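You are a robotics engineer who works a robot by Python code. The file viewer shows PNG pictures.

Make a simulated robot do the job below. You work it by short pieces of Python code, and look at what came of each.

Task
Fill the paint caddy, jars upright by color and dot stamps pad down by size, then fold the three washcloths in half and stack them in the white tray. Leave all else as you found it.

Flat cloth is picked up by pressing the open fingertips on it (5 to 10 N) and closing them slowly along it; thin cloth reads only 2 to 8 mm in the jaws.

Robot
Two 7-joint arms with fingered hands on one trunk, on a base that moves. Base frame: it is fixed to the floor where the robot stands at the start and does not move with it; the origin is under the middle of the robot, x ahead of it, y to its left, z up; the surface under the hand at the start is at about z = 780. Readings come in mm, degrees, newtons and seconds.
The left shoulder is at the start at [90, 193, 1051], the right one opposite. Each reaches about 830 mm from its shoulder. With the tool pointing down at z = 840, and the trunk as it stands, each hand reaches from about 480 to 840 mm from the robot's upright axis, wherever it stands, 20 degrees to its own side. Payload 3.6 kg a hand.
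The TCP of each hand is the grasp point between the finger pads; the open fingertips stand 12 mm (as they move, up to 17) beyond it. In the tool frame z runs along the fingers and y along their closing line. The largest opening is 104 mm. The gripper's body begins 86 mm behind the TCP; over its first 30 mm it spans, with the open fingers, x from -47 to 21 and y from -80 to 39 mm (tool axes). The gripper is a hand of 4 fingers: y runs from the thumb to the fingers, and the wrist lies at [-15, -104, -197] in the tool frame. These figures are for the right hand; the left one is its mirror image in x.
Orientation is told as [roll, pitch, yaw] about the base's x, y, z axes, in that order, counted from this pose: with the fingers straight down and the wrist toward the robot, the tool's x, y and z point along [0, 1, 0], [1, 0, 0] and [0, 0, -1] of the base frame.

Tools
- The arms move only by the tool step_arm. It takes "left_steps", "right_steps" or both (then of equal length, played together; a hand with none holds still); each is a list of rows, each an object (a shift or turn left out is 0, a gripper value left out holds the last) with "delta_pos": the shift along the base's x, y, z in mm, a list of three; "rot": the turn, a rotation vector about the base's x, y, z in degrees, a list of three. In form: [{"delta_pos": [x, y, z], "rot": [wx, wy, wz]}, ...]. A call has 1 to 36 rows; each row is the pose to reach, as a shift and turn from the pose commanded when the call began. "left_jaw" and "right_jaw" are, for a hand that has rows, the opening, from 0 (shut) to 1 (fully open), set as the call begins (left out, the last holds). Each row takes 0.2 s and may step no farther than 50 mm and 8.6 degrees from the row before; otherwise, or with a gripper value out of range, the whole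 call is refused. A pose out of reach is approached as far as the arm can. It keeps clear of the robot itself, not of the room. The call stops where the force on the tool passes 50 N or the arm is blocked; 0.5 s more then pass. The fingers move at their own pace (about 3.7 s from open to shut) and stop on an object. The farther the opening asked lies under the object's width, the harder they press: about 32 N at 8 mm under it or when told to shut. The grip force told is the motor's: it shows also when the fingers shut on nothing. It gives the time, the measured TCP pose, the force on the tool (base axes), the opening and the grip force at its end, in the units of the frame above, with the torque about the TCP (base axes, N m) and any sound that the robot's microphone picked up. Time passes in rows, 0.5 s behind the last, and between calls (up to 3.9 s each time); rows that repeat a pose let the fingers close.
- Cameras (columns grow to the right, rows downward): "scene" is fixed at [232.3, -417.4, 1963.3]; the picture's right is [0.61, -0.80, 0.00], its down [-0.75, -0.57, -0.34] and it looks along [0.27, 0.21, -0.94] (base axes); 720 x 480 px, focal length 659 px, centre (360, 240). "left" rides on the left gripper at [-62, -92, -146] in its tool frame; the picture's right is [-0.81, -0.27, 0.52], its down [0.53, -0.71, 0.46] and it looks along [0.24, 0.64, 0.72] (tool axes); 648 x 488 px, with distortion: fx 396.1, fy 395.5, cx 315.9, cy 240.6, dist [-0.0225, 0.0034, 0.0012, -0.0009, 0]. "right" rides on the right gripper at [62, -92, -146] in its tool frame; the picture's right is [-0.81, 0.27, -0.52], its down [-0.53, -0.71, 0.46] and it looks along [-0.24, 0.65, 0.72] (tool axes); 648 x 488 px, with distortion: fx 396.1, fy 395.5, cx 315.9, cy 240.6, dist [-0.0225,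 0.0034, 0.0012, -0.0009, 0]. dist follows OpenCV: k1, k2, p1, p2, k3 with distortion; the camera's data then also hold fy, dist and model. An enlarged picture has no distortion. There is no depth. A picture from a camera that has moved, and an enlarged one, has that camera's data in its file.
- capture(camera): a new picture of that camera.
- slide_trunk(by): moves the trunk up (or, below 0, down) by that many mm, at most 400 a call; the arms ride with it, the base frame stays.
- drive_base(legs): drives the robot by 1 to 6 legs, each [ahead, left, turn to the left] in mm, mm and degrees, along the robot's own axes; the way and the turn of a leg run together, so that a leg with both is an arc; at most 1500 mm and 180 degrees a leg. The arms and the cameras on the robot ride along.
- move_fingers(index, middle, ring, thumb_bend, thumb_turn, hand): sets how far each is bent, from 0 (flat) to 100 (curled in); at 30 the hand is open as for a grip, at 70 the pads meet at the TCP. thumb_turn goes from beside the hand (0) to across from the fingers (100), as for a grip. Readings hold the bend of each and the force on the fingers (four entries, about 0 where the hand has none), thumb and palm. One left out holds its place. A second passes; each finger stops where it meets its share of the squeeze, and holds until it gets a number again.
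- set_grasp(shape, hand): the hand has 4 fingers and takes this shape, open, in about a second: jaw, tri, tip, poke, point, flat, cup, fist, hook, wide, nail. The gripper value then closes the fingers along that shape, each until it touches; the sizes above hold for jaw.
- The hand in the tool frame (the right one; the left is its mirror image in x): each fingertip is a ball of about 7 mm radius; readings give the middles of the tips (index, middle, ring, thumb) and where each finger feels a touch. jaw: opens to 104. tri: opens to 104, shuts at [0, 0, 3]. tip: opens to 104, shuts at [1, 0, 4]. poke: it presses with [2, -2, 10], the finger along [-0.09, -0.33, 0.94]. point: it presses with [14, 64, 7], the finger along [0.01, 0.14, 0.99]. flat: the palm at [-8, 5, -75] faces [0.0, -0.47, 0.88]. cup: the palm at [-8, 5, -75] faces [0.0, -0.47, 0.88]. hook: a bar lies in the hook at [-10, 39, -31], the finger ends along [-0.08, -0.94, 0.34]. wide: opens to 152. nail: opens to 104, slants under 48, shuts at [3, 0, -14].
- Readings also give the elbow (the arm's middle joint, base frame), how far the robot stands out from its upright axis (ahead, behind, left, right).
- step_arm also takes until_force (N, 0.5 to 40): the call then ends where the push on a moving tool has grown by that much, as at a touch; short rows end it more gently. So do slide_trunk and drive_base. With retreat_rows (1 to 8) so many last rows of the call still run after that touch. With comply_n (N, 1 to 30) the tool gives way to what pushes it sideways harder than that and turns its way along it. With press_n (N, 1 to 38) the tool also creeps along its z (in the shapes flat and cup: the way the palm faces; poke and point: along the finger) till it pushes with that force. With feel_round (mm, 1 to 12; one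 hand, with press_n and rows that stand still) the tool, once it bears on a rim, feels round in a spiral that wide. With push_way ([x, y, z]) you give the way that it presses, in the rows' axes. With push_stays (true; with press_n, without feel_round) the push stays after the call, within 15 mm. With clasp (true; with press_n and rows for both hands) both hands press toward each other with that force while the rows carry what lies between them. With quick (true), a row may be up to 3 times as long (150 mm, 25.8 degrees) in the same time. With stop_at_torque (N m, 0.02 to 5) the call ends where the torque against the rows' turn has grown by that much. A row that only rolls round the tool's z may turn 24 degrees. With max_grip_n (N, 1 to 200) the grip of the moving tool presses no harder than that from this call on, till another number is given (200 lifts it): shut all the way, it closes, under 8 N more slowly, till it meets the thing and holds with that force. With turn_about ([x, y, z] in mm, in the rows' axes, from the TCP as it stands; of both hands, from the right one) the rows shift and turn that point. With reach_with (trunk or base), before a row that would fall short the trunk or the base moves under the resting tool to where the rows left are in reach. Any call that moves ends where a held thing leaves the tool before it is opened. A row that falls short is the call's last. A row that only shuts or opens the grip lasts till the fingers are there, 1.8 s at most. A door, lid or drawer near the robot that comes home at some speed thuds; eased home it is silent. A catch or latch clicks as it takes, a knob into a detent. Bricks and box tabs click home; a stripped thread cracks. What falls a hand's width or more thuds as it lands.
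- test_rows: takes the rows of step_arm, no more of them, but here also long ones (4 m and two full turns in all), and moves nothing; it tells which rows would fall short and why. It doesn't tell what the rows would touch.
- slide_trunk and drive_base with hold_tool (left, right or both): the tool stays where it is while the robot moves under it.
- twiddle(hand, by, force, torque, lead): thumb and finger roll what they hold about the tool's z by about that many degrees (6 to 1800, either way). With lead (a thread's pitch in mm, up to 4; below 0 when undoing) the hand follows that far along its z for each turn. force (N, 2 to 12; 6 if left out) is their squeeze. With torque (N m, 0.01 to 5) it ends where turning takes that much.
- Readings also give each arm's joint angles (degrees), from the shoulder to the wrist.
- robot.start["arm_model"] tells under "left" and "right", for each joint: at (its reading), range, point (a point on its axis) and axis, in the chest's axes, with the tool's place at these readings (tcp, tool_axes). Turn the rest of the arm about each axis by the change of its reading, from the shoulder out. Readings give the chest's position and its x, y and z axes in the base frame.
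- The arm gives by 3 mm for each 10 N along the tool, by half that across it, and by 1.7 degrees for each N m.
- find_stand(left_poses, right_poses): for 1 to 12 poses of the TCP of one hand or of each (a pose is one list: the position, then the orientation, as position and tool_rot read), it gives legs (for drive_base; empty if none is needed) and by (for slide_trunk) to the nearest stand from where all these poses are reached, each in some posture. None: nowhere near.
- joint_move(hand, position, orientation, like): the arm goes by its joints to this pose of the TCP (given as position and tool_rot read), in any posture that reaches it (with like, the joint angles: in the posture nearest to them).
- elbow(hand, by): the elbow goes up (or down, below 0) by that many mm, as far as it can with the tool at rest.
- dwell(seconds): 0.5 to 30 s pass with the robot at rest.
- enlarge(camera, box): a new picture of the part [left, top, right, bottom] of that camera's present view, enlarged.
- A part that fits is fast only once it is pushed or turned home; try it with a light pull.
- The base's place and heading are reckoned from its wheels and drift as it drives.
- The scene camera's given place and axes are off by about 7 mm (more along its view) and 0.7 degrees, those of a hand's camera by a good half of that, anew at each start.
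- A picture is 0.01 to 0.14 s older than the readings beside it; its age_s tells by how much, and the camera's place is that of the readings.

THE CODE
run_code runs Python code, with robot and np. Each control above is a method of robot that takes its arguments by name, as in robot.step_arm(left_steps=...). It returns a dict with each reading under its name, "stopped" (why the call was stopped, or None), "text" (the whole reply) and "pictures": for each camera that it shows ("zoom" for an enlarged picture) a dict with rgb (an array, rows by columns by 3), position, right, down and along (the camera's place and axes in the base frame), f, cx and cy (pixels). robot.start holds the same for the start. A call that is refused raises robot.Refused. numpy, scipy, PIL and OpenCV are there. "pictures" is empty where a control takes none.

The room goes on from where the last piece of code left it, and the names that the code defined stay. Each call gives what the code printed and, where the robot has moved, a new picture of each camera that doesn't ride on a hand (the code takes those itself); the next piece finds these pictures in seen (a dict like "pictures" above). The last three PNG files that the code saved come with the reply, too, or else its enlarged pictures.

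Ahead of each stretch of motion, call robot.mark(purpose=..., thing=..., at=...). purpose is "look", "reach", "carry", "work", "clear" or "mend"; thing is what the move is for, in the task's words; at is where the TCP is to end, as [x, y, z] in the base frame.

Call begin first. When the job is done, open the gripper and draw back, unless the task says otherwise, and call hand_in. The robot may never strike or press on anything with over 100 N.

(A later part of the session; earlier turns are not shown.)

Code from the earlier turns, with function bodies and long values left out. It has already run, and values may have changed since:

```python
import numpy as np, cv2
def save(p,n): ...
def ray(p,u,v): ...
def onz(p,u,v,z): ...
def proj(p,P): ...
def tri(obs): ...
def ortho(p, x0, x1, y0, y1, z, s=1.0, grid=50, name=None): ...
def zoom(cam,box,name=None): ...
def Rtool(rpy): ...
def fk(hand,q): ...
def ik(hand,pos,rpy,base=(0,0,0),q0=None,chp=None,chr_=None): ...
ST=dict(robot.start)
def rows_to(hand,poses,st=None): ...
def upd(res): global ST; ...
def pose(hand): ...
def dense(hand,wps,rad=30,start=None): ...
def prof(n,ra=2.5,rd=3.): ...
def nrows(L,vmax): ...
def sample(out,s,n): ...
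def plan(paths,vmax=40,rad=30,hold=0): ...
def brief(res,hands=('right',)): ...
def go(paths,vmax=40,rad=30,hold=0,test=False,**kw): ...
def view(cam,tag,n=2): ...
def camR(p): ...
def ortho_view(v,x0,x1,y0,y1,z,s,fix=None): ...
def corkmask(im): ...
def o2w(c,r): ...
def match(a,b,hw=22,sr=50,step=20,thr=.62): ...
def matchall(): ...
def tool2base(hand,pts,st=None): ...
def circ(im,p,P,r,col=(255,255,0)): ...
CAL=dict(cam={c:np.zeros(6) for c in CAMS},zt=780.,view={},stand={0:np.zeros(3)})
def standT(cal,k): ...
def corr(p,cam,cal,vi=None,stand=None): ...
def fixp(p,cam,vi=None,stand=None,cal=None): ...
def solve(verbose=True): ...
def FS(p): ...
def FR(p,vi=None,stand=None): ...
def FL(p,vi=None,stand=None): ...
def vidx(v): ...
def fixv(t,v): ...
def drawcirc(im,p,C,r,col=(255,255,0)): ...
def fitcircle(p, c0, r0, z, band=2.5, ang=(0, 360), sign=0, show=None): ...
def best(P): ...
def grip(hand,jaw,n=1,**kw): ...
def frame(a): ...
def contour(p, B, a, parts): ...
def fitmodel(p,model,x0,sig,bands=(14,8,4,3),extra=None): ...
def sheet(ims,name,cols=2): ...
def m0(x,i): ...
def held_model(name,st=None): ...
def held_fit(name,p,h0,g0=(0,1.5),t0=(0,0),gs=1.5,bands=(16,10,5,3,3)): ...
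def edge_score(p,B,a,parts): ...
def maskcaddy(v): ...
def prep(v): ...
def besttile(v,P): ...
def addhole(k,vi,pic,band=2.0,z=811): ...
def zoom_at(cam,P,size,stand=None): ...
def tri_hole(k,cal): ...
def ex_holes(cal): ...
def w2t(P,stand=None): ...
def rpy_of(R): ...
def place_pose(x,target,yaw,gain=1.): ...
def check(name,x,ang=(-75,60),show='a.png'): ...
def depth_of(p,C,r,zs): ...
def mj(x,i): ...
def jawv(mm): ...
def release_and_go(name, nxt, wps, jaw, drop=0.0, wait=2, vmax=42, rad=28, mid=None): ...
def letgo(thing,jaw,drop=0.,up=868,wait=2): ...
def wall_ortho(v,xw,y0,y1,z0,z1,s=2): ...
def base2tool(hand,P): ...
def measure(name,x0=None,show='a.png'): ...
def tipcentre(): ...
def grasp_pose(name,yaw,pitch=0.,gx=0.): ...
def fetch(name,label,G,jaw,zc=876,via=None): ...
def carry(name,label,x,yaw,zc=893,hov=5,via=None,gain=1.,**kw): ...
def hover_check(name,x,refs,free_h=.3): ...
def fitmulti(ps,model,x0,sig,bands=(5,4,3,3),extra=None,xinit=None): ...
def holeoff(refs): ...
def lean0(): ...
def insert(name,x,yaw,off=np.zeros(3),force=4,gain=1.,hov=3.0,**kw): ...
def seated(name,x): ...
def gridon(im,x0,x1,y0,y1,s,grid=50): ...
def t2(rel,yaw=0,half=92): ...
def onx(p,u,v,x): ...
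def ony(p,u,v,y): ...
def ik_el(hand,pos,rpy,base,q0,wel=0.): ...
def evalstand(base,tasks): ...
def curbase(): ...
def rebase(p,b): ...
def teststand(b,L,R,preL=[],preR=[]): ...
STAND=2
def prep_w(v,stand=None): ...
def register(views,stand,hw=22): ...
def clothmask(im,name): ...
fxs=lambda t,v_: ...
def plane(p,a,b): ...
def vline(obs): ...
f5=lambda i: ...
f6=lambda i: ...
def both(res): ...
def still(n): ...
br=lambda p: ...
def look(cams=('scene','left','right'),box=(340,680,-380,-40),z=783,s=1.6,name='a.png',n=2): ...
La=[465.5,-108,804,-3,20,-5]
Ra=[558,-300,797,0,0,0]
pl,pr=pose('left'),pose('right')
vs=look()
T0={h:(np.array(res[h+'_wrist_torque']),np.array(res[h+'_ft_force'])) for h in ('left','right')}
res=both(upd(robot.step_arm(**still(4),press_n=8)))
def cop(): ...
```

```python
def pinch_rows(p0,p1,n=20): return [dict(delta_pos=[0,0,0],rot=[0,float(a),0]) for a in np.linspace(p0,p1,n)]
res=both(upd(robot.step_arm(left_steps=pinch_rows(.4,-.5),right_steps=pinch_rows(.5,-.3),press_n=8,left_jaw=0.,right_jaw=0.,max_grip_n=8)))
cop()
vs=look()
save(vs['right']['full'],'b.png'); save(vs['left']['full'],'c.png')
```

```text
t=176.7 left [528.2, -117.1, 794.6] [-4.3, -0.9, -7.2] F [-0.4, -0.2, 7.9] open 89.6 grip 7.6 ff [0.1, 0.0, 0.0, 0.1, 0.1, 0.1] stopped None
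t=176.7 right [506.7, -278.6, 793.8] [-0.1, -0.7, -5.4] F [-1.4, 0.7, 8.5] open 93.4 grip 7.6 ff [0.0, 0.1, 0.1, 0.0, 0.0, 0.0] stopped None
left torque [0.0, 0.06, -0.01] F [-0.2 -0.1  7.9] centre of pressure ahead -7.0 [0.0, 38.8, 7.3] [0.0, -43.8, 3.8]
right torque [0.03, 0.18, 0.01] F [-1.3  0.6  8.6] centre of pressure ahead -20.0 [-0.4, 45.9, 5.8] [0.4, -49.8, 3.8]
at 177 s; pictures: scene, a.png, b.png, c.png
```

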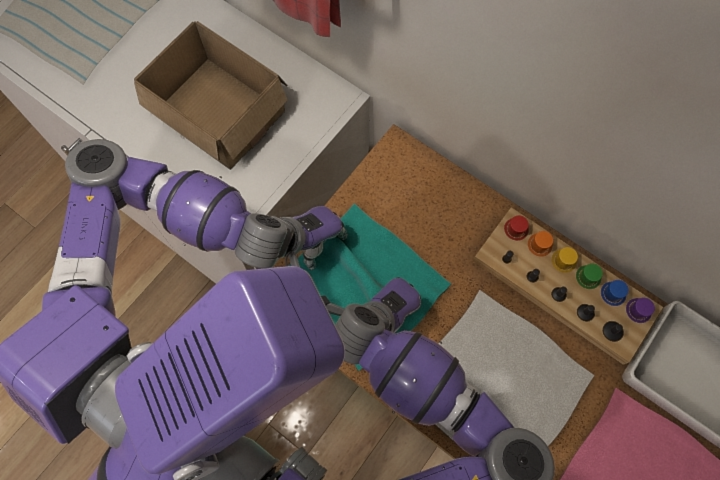

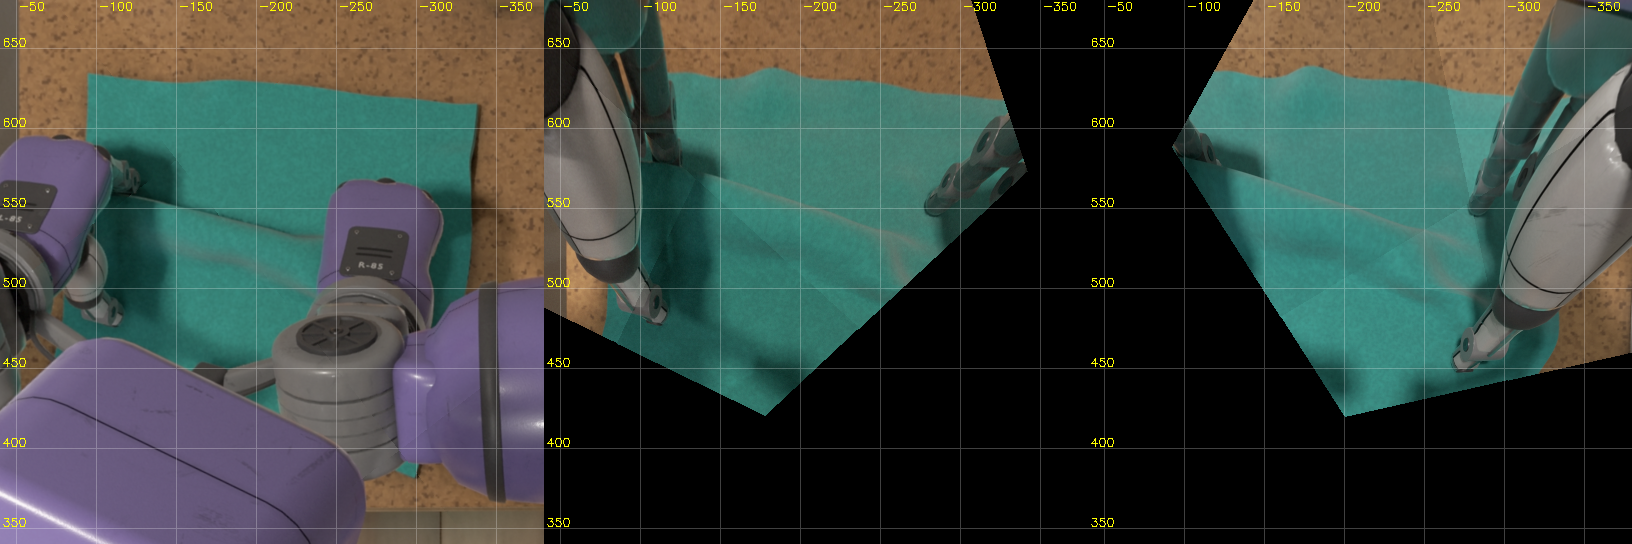

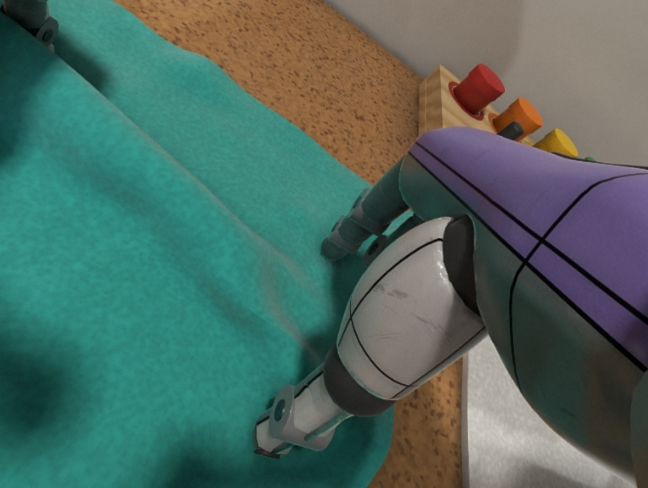

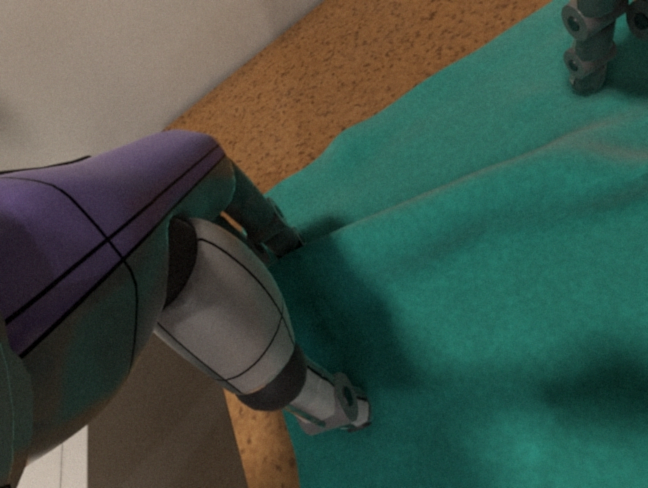

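```python
res=both(upd(robot.step_arm(left_steps=pinch_rows(.3,.3,16),right_steps=pinch_rows(.8,.8,16),press_n=10,left_jaw=.14,right_jaw=.14,max_grip_n=30)))
cop()
vs=look()
save(vs['right']['full'],'b.png'); save(vs['left']['full'],'c.png')
```

```text
t=180.4 left [528.6, -119.5, 793.2] [-4.6, -1.3, -7.4] F [0.4, -5.6, 9.9] open 10.1 grip 1.0 ff [0.0, 0.1, 0.0, 0.0, 0.1, 0.0] stopped None
t=180.4 right [506.8, -278.1, 793.8] [0.2, -0.2, -5.3] F [-2.3, 1.2, 9.9] open 11.5 grip 0.5 ff [0.0, 0.0, 0.1, 0.1, 0.1, 0.0] stopped None
left torque [-0.08, -0.03, -0.05] F [ 0.6 -5.5  9.9] centre of pressure ahead 2.0 [-1.5, 12.6, 4.0] [-0.6, -8.1, 2.1]
right torque [0.06, 0.07, -0.01] F [-2.2  1.1 10. ] centre of pressure ahead -5.0 [1.6, 11.2, 3.4] [0.4, -12.6, 3.5]
at 180 s; pictures: scene, a.png, b.png, c.png
```

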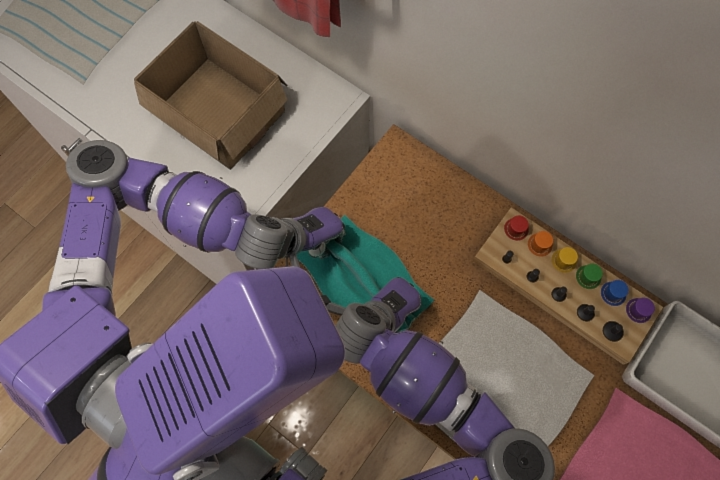

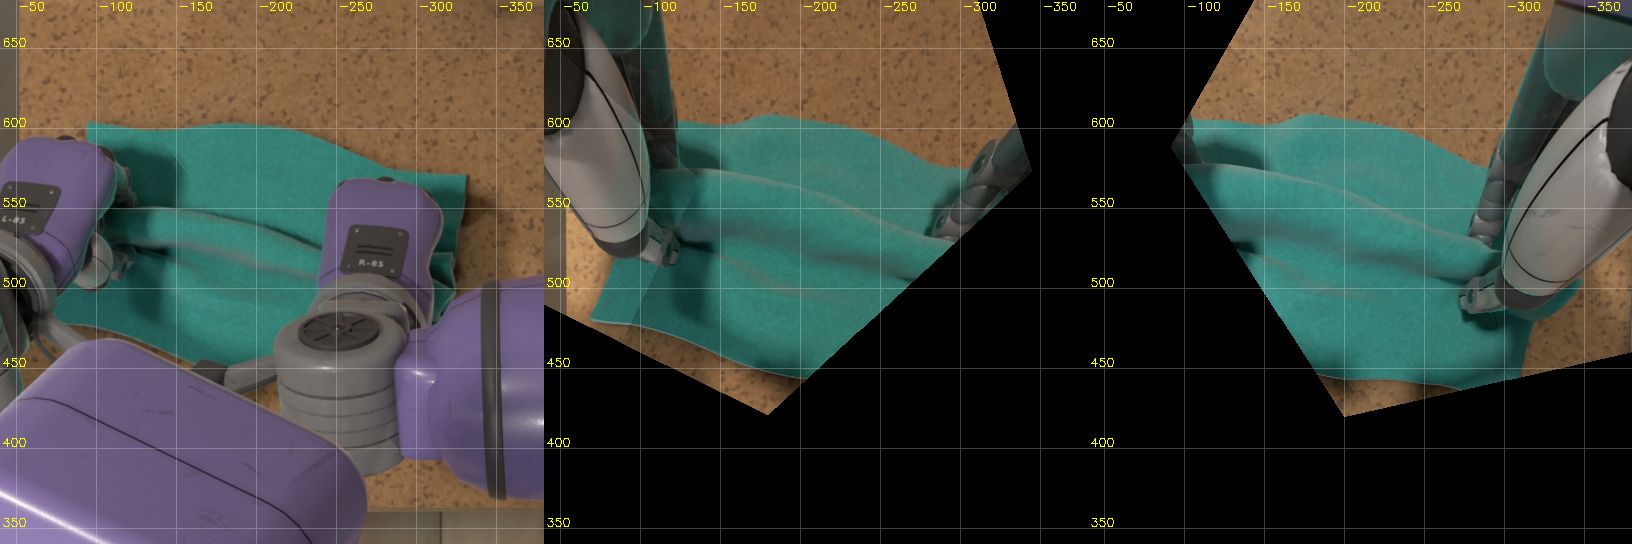

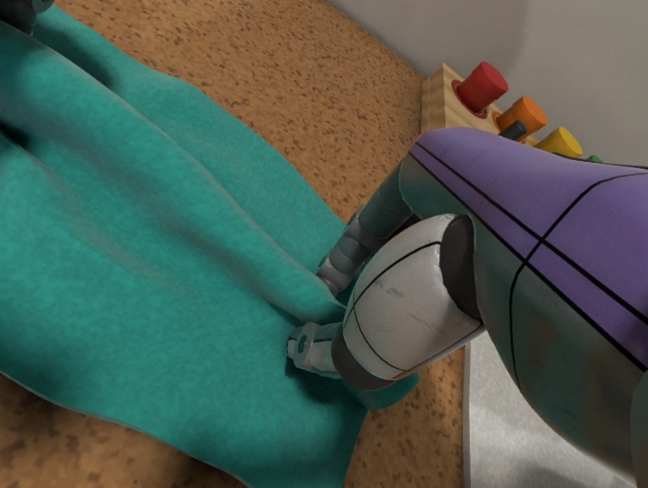

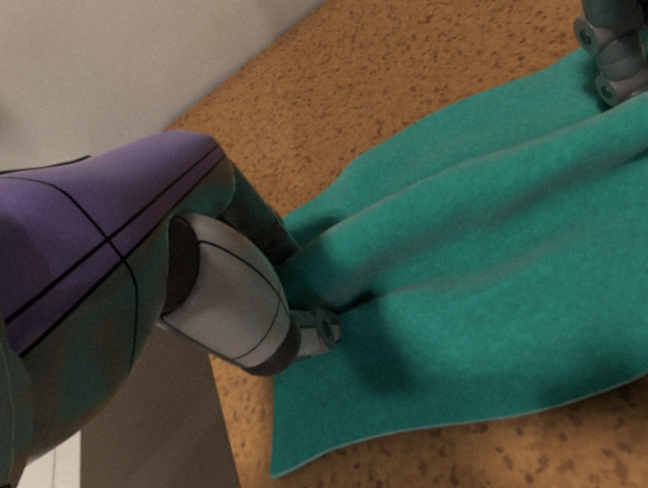

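```python
res=both(upd(robot.step_arm(**still(1),left_jaw=0.,right_jaw=0.,max_grip_n=10))); cop()
robot.mark(purpose='work',thing='teal washcloth',at=[515,-279,915])
pl,pr=pose('left'),pose('right')
res=go({'left':[pl+[0,0,30,0,0,0],[520,-117,915,-5,0,-7]],'right':[pr+[0,0,30,0,0,0],[520,-279,915,0,0,-4]]},vmax=18,rad=25)
print(res['left_fingertips'],res['right_fingertips'])
save(robot.capture(camera='right')['pictures']['right'],'a.png'); save(robot.capture(camera='left')['pictures']['left'],'b.png')
zoom('scene',[270,190,480,360],'c.png');
```

```text
t=181.3 left [528.7, -119.1, 792.8] [-4.6, -1.3, -7.4] F [0.9, -5.3, 9.5] open 10.1 grip 10.2 ff [0.0, 0.0, 0.0, 0.0, 0.0, 0.0] stopped None
t=181.3 right [507.0, -278.5, 793.6] [0.1, -0.2, -5.3] F [-1.7, -0.1, 9.7] open 10.1 grip 10.2 ff [0.1, 0.1, 0.0, 0.0, 0.0, 0.0] stopped None
left torque [-0.03, 0.02, -0.04] F [ 1.1 -5.2  9.5] centre of pressure ahead -3.0 [-0.8, 11.3, 3.2] [-0.9, -7.0, 2.1]
right torque [0.05, 0.07, 0.0] F [-1.6 -0.2  9.8] centre of pressure ahead -6.0 [2.1, 9.0, 2.4] [0.4, -12.6, 3.5]
t=183.8 left [519.6, -115.0, 909.9] [-4.6, 0.2, -6.6] F [-0.2, -0.9, -0.6] open 9.4 grip 10.0 ff [0.0, 0.1, 0.0, 0.0, 0.0, 0.0] stopped None
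t=183.8 right [520.5, -279.6, 909.8] [-0.3, 0.1, -3.9] F [-0.2, 1.0, -0.4] open 9.4 grip 9.9 ff [0.0, 0.0, 0.1, 0.0, 0.0, 0.1] stopped None
[[-0.8, 11.3, 3.2], [7.6, -1.8, -60.0], [24.8, -3.5, -65.6], [-0.9, -7.0, 2.1]] [[2.1, 9.0, 2.4], [-7.6, -2.0, -57.7], [-25.6, -4.9, -65.6], [0.4, -12.6, 3.5]]
at 185 s; pictures: scene, a.png, b.png, c.png
```

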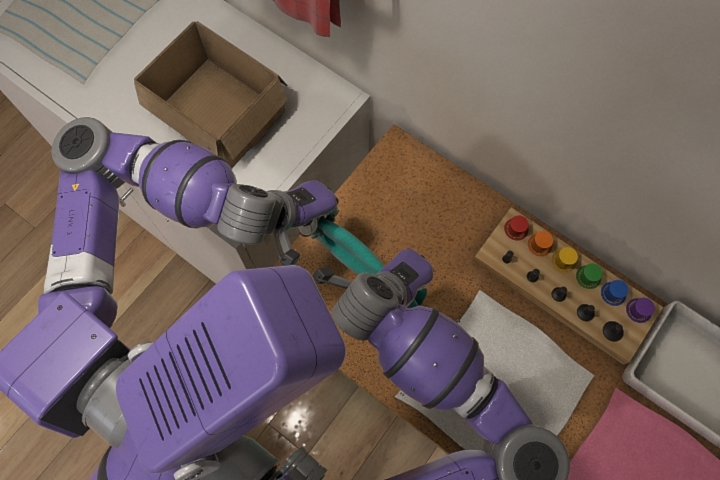

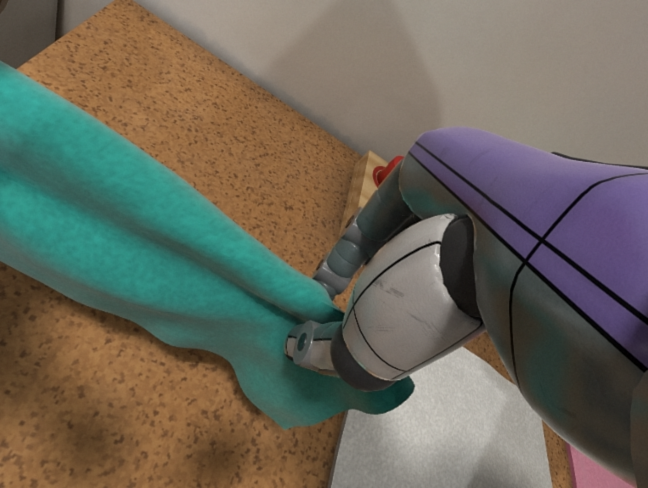

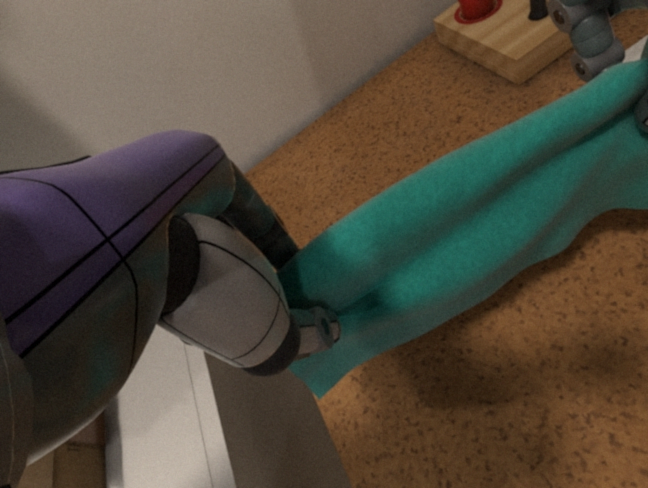

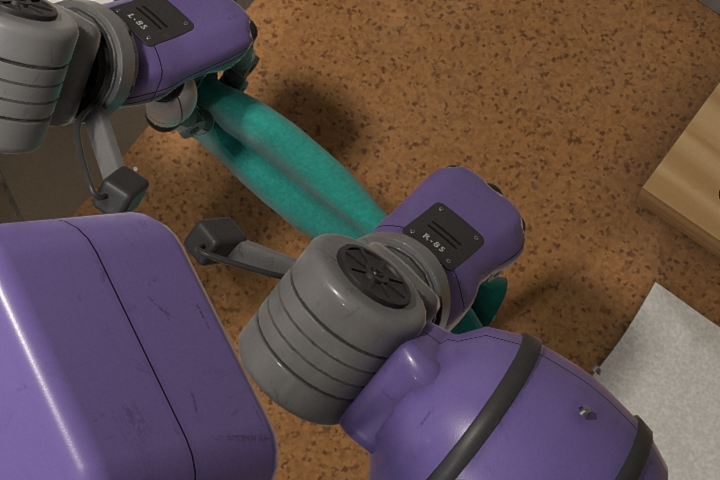

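```python
def edge3d(name):
    pr_=robot.capture(camera='right')['pictures']['right']; pl_=robot.capture(camera='left')['pictures']['left']
    PR,PL=FR(pr_),FL(pl_); mr=clothmask(pr_['rgb'],name); ml=clothmask(pl_['rgb'],name)
    # visual hull in slices of y
    mid=(pose('left')[:3]+pose('right')[:3])/2
    return PR,PL,mr,ml,mid
PR,PL,mr,ml,mid=edge3d('teal')
for a,b in (((228,362),(565,252)),((165,344),(495,293)),((120,318),(440,328))):
    X,e=tri([(PR,*a),(PL,*b)]); print(X-mid,e)
er=[(u,np.where(mr[:,u])[0].max()) for u in range(5,290,20) if mr[:,u].any()]
el=np.array([(u,np.where(ml[:,u])[0].max()) for u in range(322,640,1) if ml[:,u].any()])
for uv in er:
    o,d=ray(PR,*uv); ts=np.arange(150,330,.5); q=proj(PL,o+ts[:,None]*d); D=np.linalg.norm(q[:,None]-el[None],axis=2).min(1); k=D.argmin(); print(uv,o+ts[k]*d-mid,round(D[k],1))
print(ST['right_elbow'],ST['right_joint angles'],ST['left_elbow'])
```

```text
[ 106.2 -156.2 -387.2] [array([ 0.3, -1.4]), array([1.3, 0.9])]
[ 110.2  -63.9 -406.4] [array([-1.8, -9.9]), array([10.3,  2.9])]
[ 188.6   14.1 -605.3] [array([ -5.3, -10.2]), array([11.3,  0.6])]
(5, np.int64(231)) [-16.3  39.  -20.9] 0.2
(25, np.int64(245)) [-18.4  30.4 -19.8] 0.1
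(45, np.int64(258)) [-19.7  22.3 -19.6] 0.1
(65, np.int64(269)) [-21.   14.2 -18. ] 0.2
(85, np.int64(280)) [-27.5   4.4  -3. ] 0.1
(105, np.int64(288)) [-24.2  -1.9 -10.5] 0.1
(125, np.int64(296)) [-22.5  -9.2 -13.5] 1.1
(145, np.int64(302)) [-11.5 -16.9 -37.6] 1.0
(165, np.int64(307)) [  4.7 -27.8 -71.6] 0.2
(185, np.int64(311)) [ -8.8 -34.1 -34.3] 0.1
(205, np.int64(314)) [ -4.6 -43.4 -37.2] 0.1
(225, np.int64(316)) [ -5.3 -50.8 -28.3] 0.1
(245, np.int64(320)) [  1.8 -63.  -37.8] 0.0
(265, np.int64(346)) [-14.2 -70.8 -19.3] 0.2
(285, np.int64(361)) [   2.9 -101.5  -65.3] 8.8
[393.0, -569.0, 1051.0] [122.9, 39.6, -76.1, 130.2, 59.3, -101.8, 87.4] [363.0, 205.0, 1044.0]
at 186 s; pictures: none, as the robot has not moved
```

```python
def clothmask(im,name):
    h=cv2.cvtColor(cv2.GaussianBlur(im,(0,0),1),cv2.COLOR_RGB2HSV).astype(int)
    if name=='teal': return (h[...,0]>55)&(h[...,0]<100)&(h[...,1]>50)
    if name=='pink': return ((h[...,0]>155)|(h[...,0]<2))&(h[...,1]>60)
    return (h[...,1]<55)&(h[...,2]>50)
def hang(name):
    PR,PL,mr,ml,mid=edge3d(name)
    er=[(u,np.where(mr[:,u])[0].max()) for u in range(5,290,20) if mr[:,u].any()]
    el=np.array([(u,np.where(ml[:,u])[0].max()) for u in range(322,640,1) if ml[:,u].any()])
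    a=PR['rgb'].copy();b=PL['rgb'].copy()
    for uv in er:
        o,d=ray(PR,*uv); ts=np.arange(170,310,.5); q=proj(PL,o+ts[:,None]*d); D=np.linalg.norm(q[:,None]-el[None],axis=2).min(1); k=D.argmin(); print(tuple(map(int,uv)),o+ts[k]*d-mid,round(D[k],1))
        cv2.circle(a,tuple(map(int,uv)),2,(255,255,0),-1); cv2.circle(b,tuple(map(int,q[k])),2,(255,255,0),-1)
    sheet([a,b],'a.png')
hang('teal')
```

```text
(5, 256) [-13.5  42.1 -51.3] 0.3
(25, 266) [-13.5  33.9 -52.4] 0.0
(45, 277) [-15.4  24.2 -49.3] 0.2
(65, 286) [-13.2  16.4 -55.2] 0.1
(85, 297) [-19.3   5.3 -40.7] 0.1
(105, 304) [ -6.7  -1.  -72.9] 1.2
(125, 309) [-19.1 -11.2 -34.7] 0.6
(145, 321) [ -8.5 -22.  -66.9] 0.3
(165, 336) [-13.9 -33.5 -59.6] 0.1
(185, 341) [ -3.8 -46.9 -82.6] 0.1
(205, 342) [ -0.5 -57.  -80.2] 0.1
(225, 349) [-11.5 -61.6 -49. ] 0.3
(245, 384) [-13.8 -87.2 -78.6] 5.4
(265, 403) [  -2.1 -125.1 -135.4] 24.7
(285, 419) [  -8.5 -141.2 -130.3] 57.0
at 186 s; pictures: a.png
```

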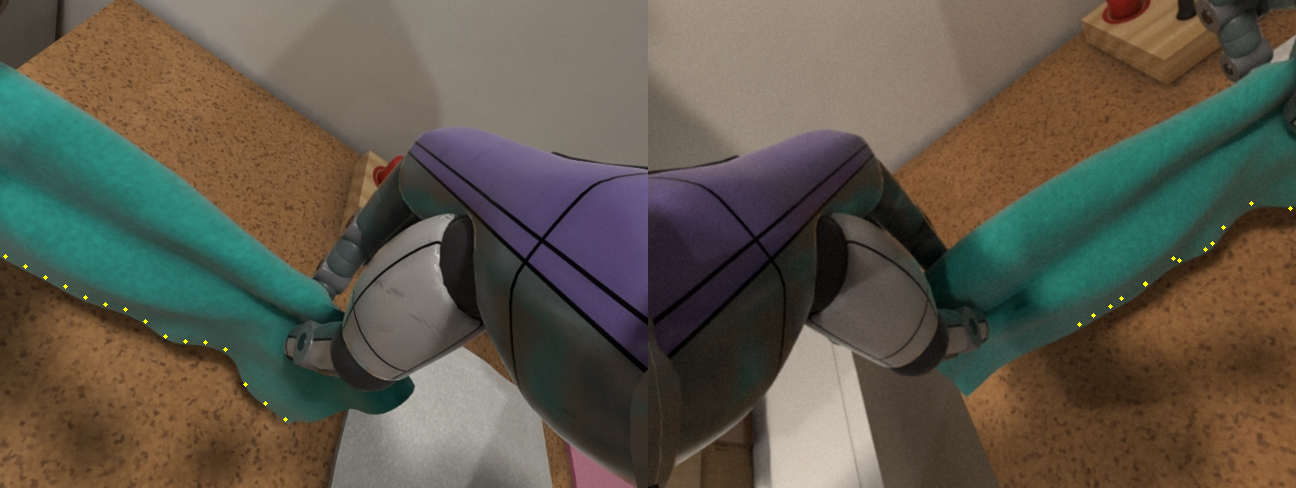

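```python
def leg_to(b):
    c=curbase(); dth=b[2]-c[2]; d=np.array(b[:2])-c[:2]; a=np.radians(c[2]+dth/2)
    v=np.array([[np.cos(a),np.sin(a)],[-np.sin(a),np.cos(a)]])@d/np.sinc(np.radians(dth/2)/np.pi)
    return [round(float(v[0]),1),round(float(v[1]),1),round(float(dth),1)]
def drive(b):
    global STAND
    l=leg_to(b); res=upd(robot.drive_base(legs=[l])); STAND+=1; CAL['stand'][STAND]=CAL['stand'][STAND-1].copy()
    print('leg',l,'->',curbase(),res['stopped'],'elbows',res['left_elbow'],res['right_elbow'],res['stands out']); both(res); return res
robot.mark(purpose='carry',thing='teal washcloth',at=[730,-890,805])
drive([142,-355,-25])
va=view('right','r8',3); vb=view('left','l8',3)
sheet([vb['full']['rgb'],va['full']['rgb']],'a.png')
register([va,vb],STAND)
```

```text
leg [131.1, -130.6, -25.1] -> [ 145.  -353.   -25.2] None elbows [608.0, -124.0, 1044.0] [303.0, -836.0, 1051.0] [520.0, 290.0, 470.0, 440.0]
t=188.0 left [612.6, -479.2, 909.2] [-4.4, 0.5, -31.9] F [-0.3, -0.7, -0.3] open 9.4 grip 10.1 ff [0.1, 0.0, 0.0, 0.0, 0.0, 0.0] stopped None
t=188.0 right [542.6, -628.6, 910.1] [-0.3, 0.2, -29.2] F [0.2, 0.7, -0.7] open 9.1 grip 10.2 ff [0.0, 0.1, 0.0, 0.0, 0.0, 0.0] stopped None
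r8 21 [-2.4  0.6]
l8 45 [-1.5  0. ]
stand 3 [-3.9, 0.89, -0.34] rms 0.08
at 190 s; pictures: scene, a.png
```

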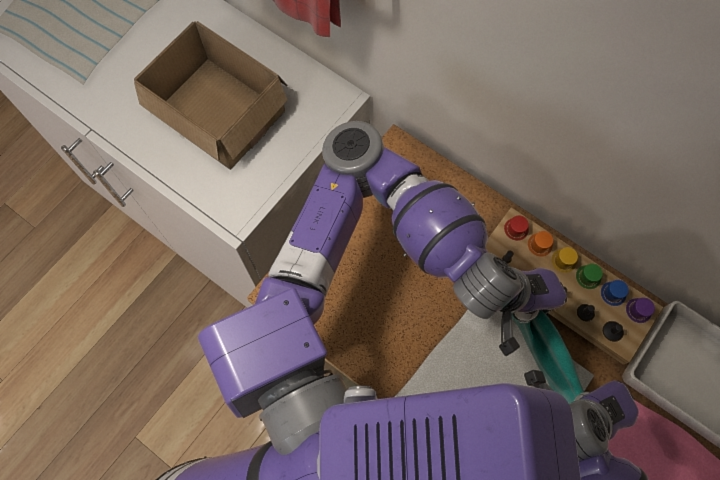

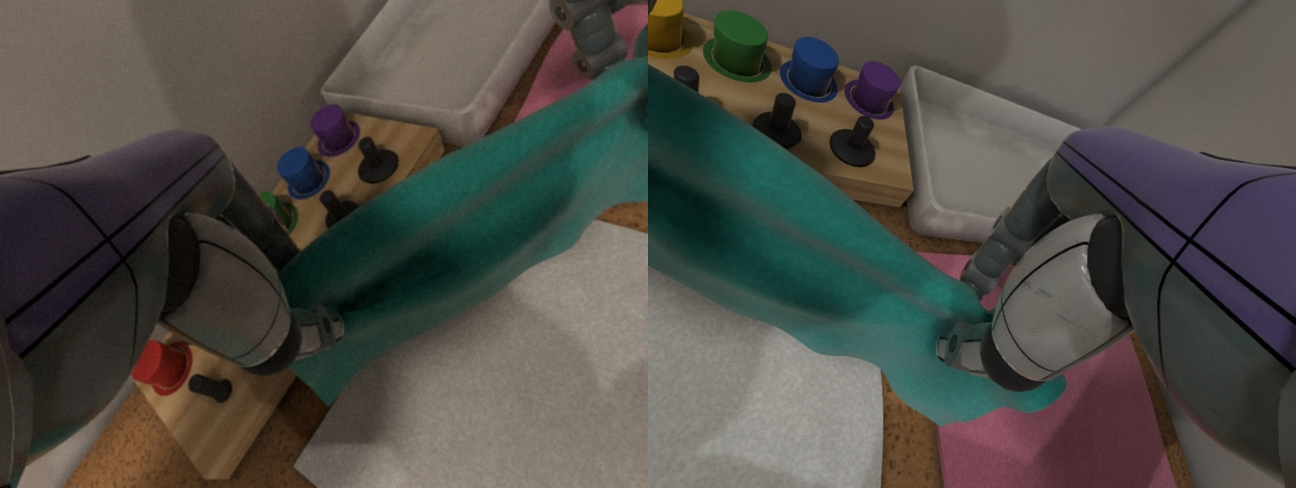

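```python
def pair_now():
    l,r=pose('left'),pose('right'); c=(l[:3]+r[:3])/2; d=l[:2]-r[:2]; phi=np.degrees(np.arctan2(-d[0],d[1]))
    return np.r_[c,0,(l[4]+r[4])/2,phi],np.linalg.norm(d),l,r
def pair_rows(wps,vmax=35,rad=40,sp1=None,yaw1=None,n=None,explicit=False):
    s0,sp0,l,r=pair_now(); sp1=sp1 or sp0
    y0=np.array([l[5],r[5]])-s0[5]; y1=y0 if yaw1 is None else np.array(yaw1,float)
    if explicit: S=np.array(wps,float)
    else:
        o,s=dense('right',wps,rad,start=s0); S=sample(o,s,n or nrows(s[-1],vmax))
    L=[];R=[]
    for i,q in enumerate(S):
        u=(i+1)/len(S); sp=sp0+(sp1-sp0)*u; yy=y0+(y1-y0)*u; e=np.array([-np.sin(np.radians(q[5])),np.cos(np.radians(q[5])),0])*sp/2
        L.append(np.r_[q[:3]+e+[0,0,(l[2]-r[2])/2*(1-u)],l[3],q[4],q[5]+yy[0]]); R.append(np.r_[q[:3]-e-[0,0,(l[2]-r[2])/2*(1-u)],r[3],q[4],q[5]+yy[1]])
    return dict(left_steps=rows_to('left',L),right_steps=rows_to('right',R))
def W(x,y,z,pitch=0,phi=0): return np.r_[w2t([x,y,z]),0,pitch,phi-CAL['stand'][STAND][2]]
def run2(k,**kw):
    t=robot.test_rows(**k)['text']
    if 'every row' not in t: print(t); return None
    res=upd(robot.step_arm(**k,**kw)); both(res); print('elbow',res['right_elbow'],res['right_joint angles'],res['left_joint angles']); return res
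YC=-811.7
k=pair_rows([W(640,-720,940,-5,-10),W(790,YC,890,-16,0)],vmax=32,rad=90,sp1=163,yaw1=(-10,-6))
res=run2(k)
va=view('right','r9',2); vb=view('left','l9',2)
sheet([vb['full']['rgb'],va['full']['rgb']],'a.png')
```

```text
t=192.8 left [796.3, -730.4, 890.4] [-4.4, -15.9, -9.7] F [-0.7, -0.4, -0.1] open 9.4 grip 10.5 ff [0.0, 0.0, 0.0, 0.0, 0.1, 0.0] stopped None
t=192.8 right [796.8, -893.5, 890.4] [-0.5, -16.1, -5.4] F [-0.2, 0.1, -0.2] open 9.4 grip 10.4 ff [0.1, 0.1, 0.0, 0.0, 0.1, 0.0] stopped None
elbow [377.0, -775.0, 1031.0] [118.6, 21.7, -64.6, 31.0, 81.4, -44.7, -18.5] [122.5, -4.7, -84.8, 49.0, 34.8, -71.4, 77.5]
at 194 s; pictures: scene, a.png
```

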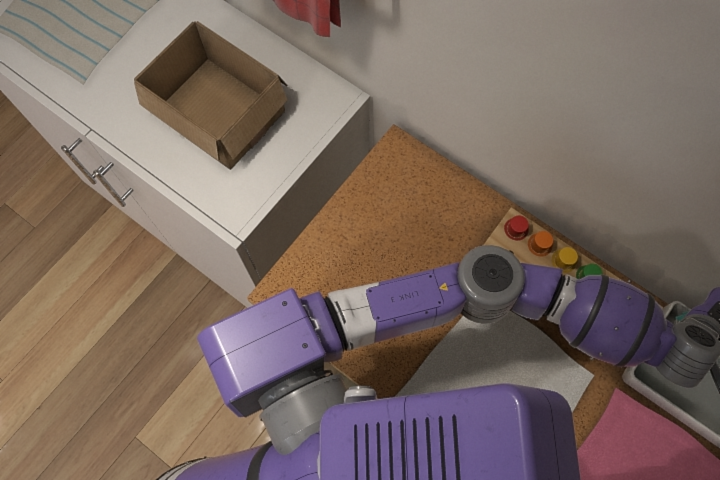

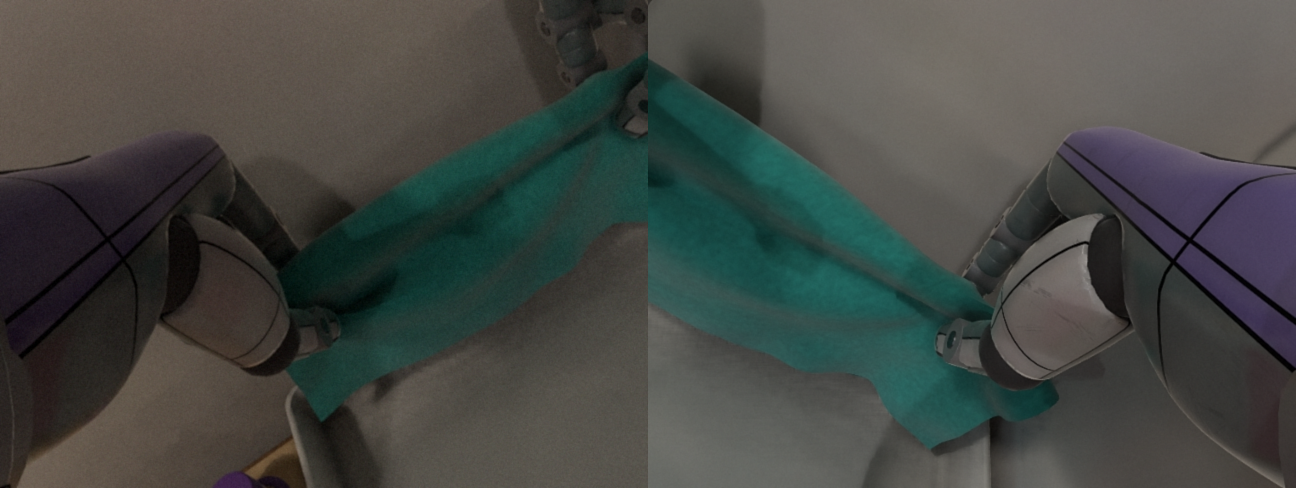

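```python
PL_=FL(vb['full'],None,STAND); PR_=FR(va['full'],None,STAND)
def t2w(P): R,t=standT(CAL,STAND); return R@np.array(P)+t
for nm,p,uv,h in (('NL',PL_,(323,422),'left'),('NR',PR_,(284,452),'right'),('loopR',PR_,(405,400),'right')):
    o,d=ray(p,*uv); T=t2w(tool2base(h,[0,0,3])[0])
    print(nm,[( (o+t*d).round().tolist(),round(np.linalg.norm(o+t*d-T))) for t in range(190,270,15)])
print('rim FL',onz(PL_,292,395,822),'rim right',onz(PR_,343,470,822))
a=zoom('right',[200,330,440,488]);b=zoom('left',[240,330,440,488]); sheet([br(b),br(a)],'a.png')
```

```text
NL [([762.0, -707.0, 862.0], 46), ([770.0, -703.0, 850.0], 51), ([779.0, -698.0, 838.0], 60), ([787.0, -694.0, 827.0], 71), ([796.0, -690.0, 815.0], 83), ([804.0, -686.0, 803.0], 96)]
NR [([748.0, -907.0, 852.0], 57), ([754.0, -914.0, 840.0], 63), ([760.0, -921.0, 828.0], 72), ([766.0, -928.0, 816.0], 83), ([772.0, -935.0, 804.0], 95), ([778.0, -942.0, 793.0], 107)]
loopR [([766.0, -942.0, 892.0], 54), ([773.0, -952.0, 883.0], 61), ([781.0, -961.0, 875.0], 69), ([788.0, -971.0, 866.0], 80), ([796.0, -981.0, 858.0], 92), ([803.0, -991.0, 849.0], 105)]
rim FL [ 819.4 -679.8  822. ] rim right [ 764.4 -962.6  822. ]
at 194 s; pictures: a.png
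```

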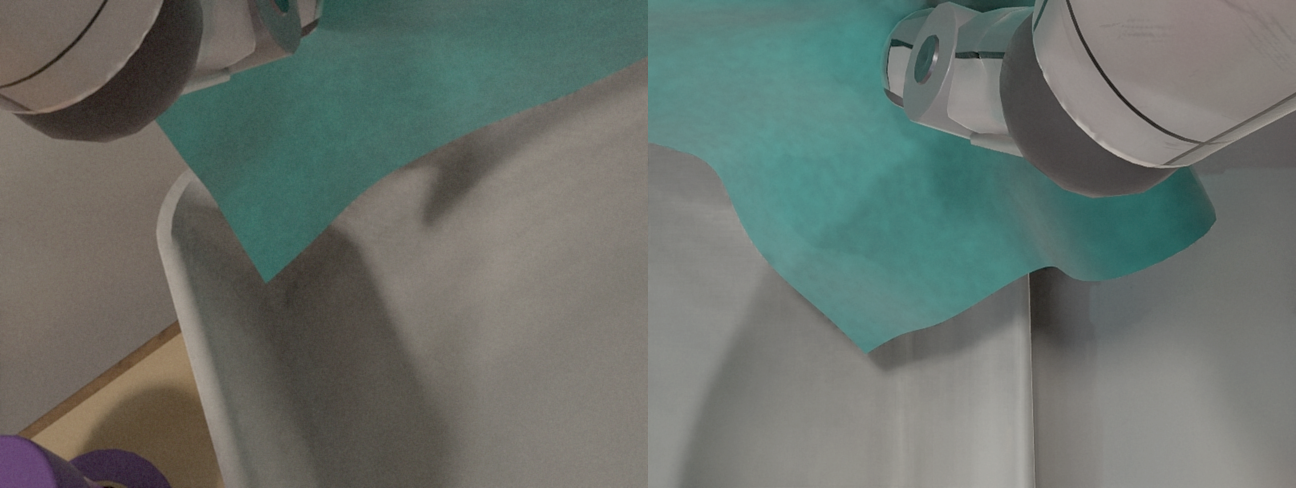

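```python
robot.mark(purpose='carry',thing='teal washcloth',at=[float(v) for v in w2t([726,-893,806])])
k=pair_rows([W(799,YC,868,-30),W(790,YC,848,-32),W(766,YC,826,-27),W(742,YC,811,-20),W(725,YC,806,-14)],vmax=11,rad=12)
res=run2(k)
va=view('right','r10',2); vb=view('left','l10',2)
sheet([br(vb['full']),br(va['full'])],'a.png'); zoom('scene',[600,290,720,420],'b.png');
```

```text
t=198.6 left [730.8, -730.3, 806.3] [-4.5, -14.2, -9.6] F [0.2, 0.1, -0.1] open 9.1 grip 9.7 ff [0.0, 0.0, 0.1, 0.0, 0.0, 0.0] stopped None
t=198.6 right [732.0, -893.1, 806.1] [-0.4, -14.0, -5.6] F [0.5, 0.1, 0.3] open 9.1 grip 9.8 ff [0.1, 0.1, 0.1, 0.1, 0.1, 0.0] stopped None
elbow [300.0, -827.0, 979.0] [106.2, 38.0, -68.2, 58.6, 74.1, -39.4, -2.9] [113.9, -3.0, -88.9, 62.4, 28.2, -77.3, 90.1]
at 199 s; pictures: scene, a.png, b.png
```

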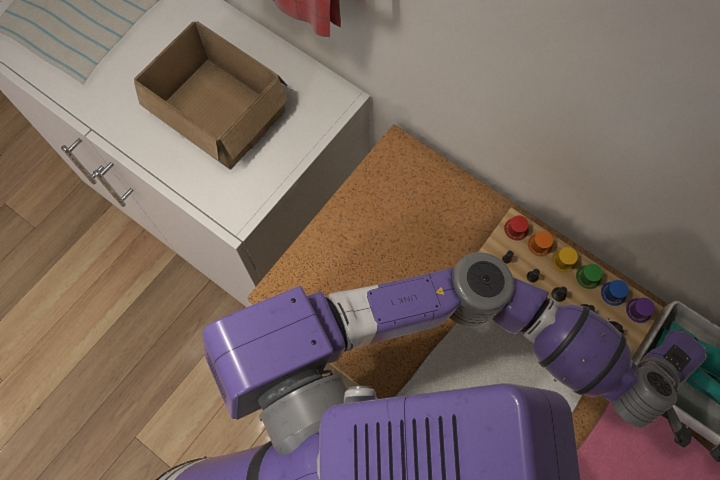

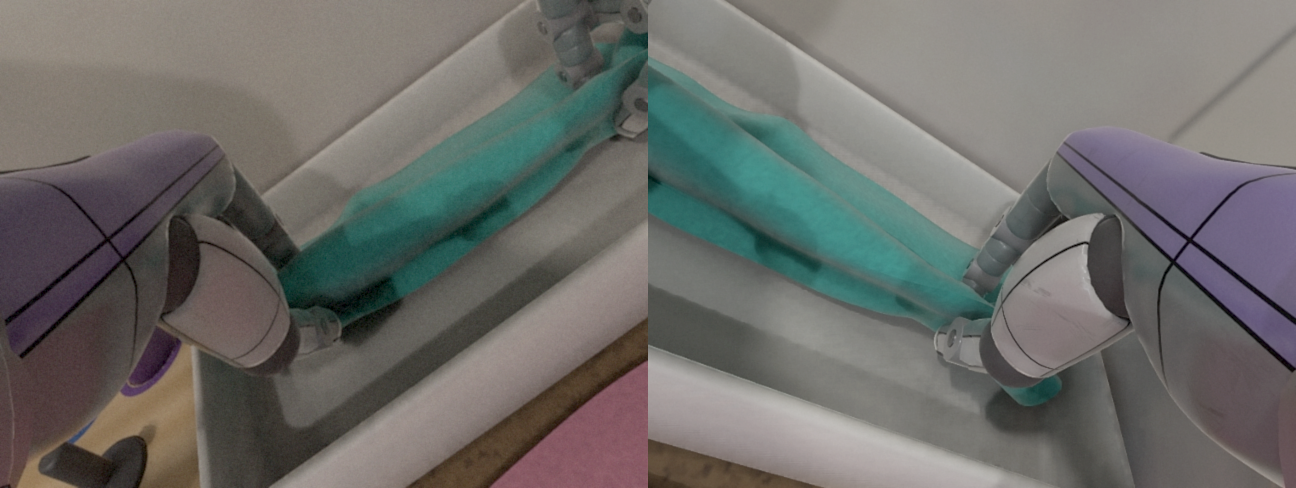

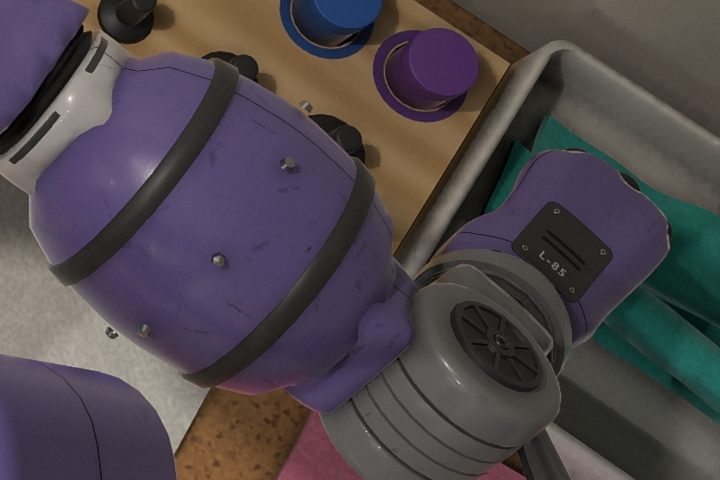

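```python
zs_=zoom('scene',[600,290,720,420]); print('top corner',onz(FS(zs_),551,115,792),'lower corner',onz(FS(zs_),517,142,788),'top edge',onz(FS(zs_),715,212,792))
vs=look(box=(620,860,-1000,-640),z=790,s=1.6)
```

```text
top corner [ 799.3 -699.8  792. ] lower corner [ 779. -694.  788.] top edge [ 804.7 -785.7  792. ]
at 199 s; pictures: a.png
```

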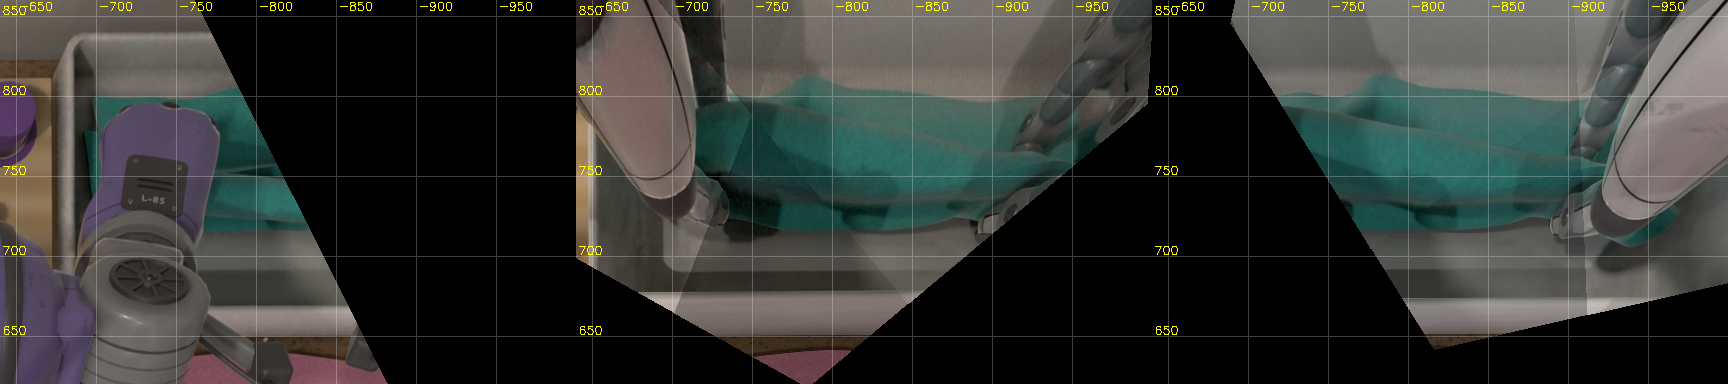

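```python
robot.mark(purpose='clear',thing='teal washcloth',at=[float(v) for v in pose('right')[:3]])
res=both(upd(robot.step_arm(**still(1),left_jaw=.55,right_jaw=.55)))
print(res['left_fingertips'],res['right_fingertips'])
vs=look(box=(620,860,-1000,-640),z=790,s=1.6)
sheet([br(vs['left']['full']),br(vs['right']['full'])],'b.png')
```

```text
t=199.8 left [730.8, -730.5, 806.3] [-4.5, -14.2, -9.6] F [-0.2, -0.2, -0.1] open 57.7 grip 0.0 ff [0.0, 0.0, 0.0, 0.1, 0.0, 0.0] stopped None
t=199.8 right [732.0, -893.2, 806.0] [-0.4, -14.0, -5.6] F [0.3, 0.0, 0.7] open 56.0 grip 0.0 ff [0.0, 0.0, 0.0, 0.0, 0.9, 0.1] stopped None
  > right_touch: [-, -, -, [4.1, -40.6, 11.8]]
[[-0.1, 35.6, 3.7], [9.0, -4.3, -47.0], [24.7, -7.3, -55.2], [0.0, -36.9, 3.4]] [[0.6, 36.3, 2.8], [-9.1, -3.5, -46.9], [-24.3, -7.4, -54.7], [-0.5, -37.3, 3.8]]
at 200 s; pictures: scene, a.png, b.png
```

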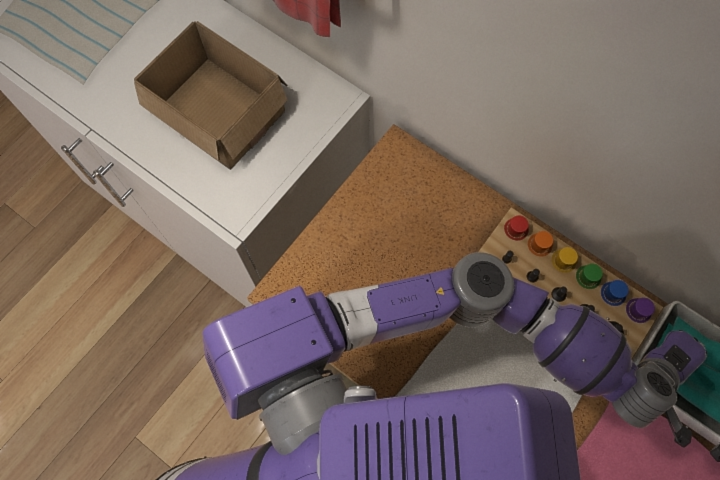

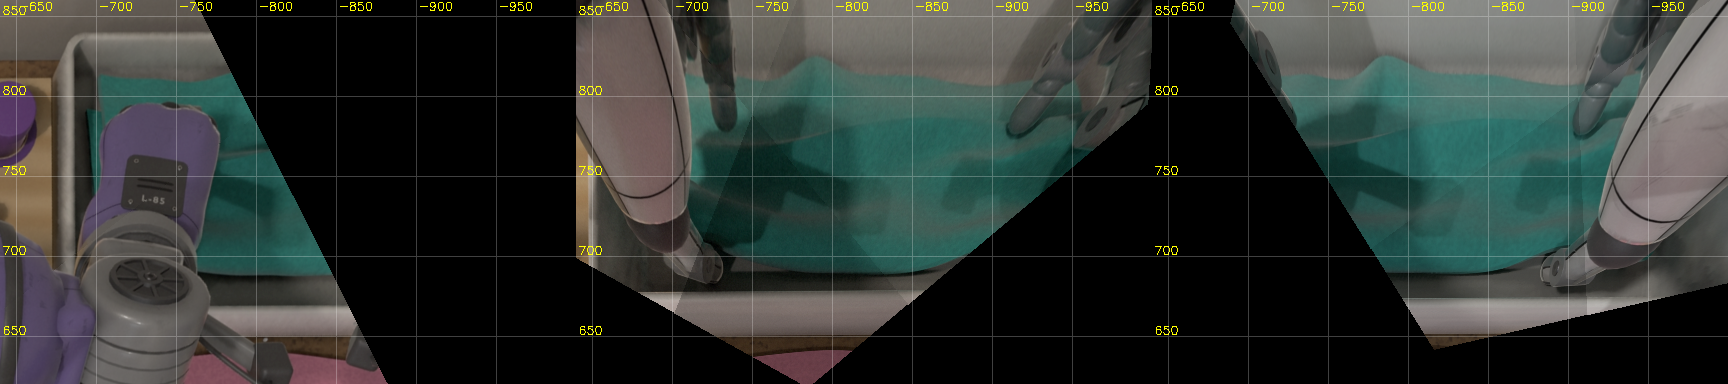

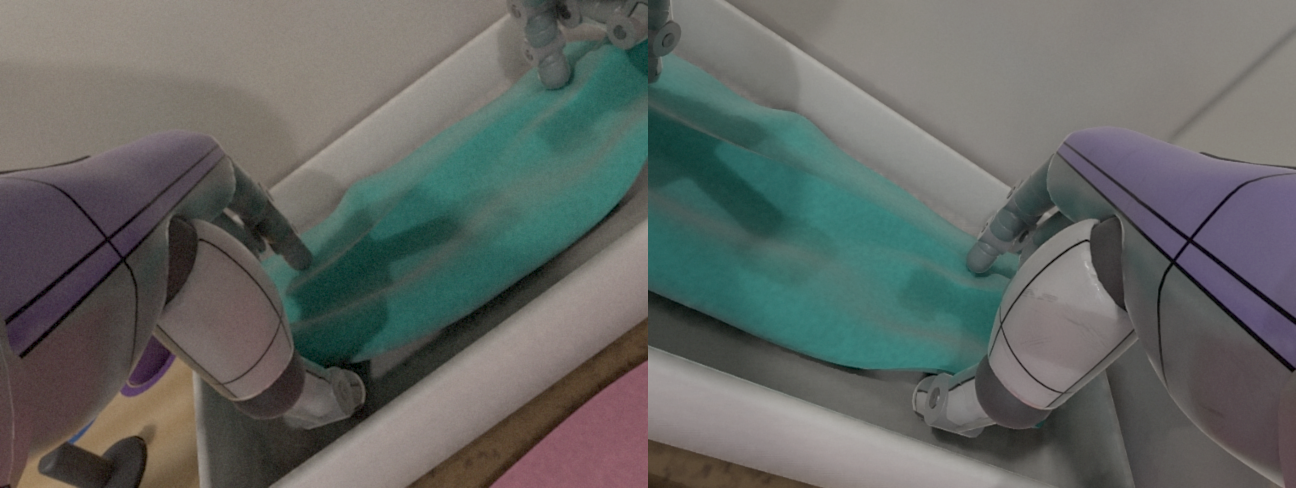

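```python
robot.mark(purpose='clear',thing='teal washcloth',at=[float(v) for v in w2t([640,-850,930])])
k=pair_rows([W(720,YC,865,-8),W(640,-780,930,-3,-6)],vmax=30,rad=25)
res=run2(k)
vs=look(box=(620,860,-1000,-640),z=790,s=1.6)
sheet([br(vs['left']['full']),br(vs['right']['full'])],'b.png'); zoom('scene',[610,290,720,420],'c.png');
```

```text
t=201.9 left [654.8, -699.2, 929.9] [-4.6, -3.1, -15.6] F [-0.1, 0.1, -0.5] open 57.7 grip 0.1 ff [0.0, 0.0, 0.0, 0.0, 0.1, 0.1] stopped None
t=201.9 right [638.6, -861.8, 929.3] [-0.2, -2.9, -11.7] F [-0.2, 0.0, -0.1] open 56.7 grip 0.1 ff [0.0, 0.0, 0.0, 0.0, 0.0, 0.0] stopped None
elbow [245.0, -863.0, 1045.0] [120.1, 51.3, -70.0, 85.7, 71.8, -68.1, 20.5] [126.6, 4.1, -79.9, 82.1, 50.2, -92.8, 84.4]
at 202 s; pictures: scene, a.png, b.png, c.png
```

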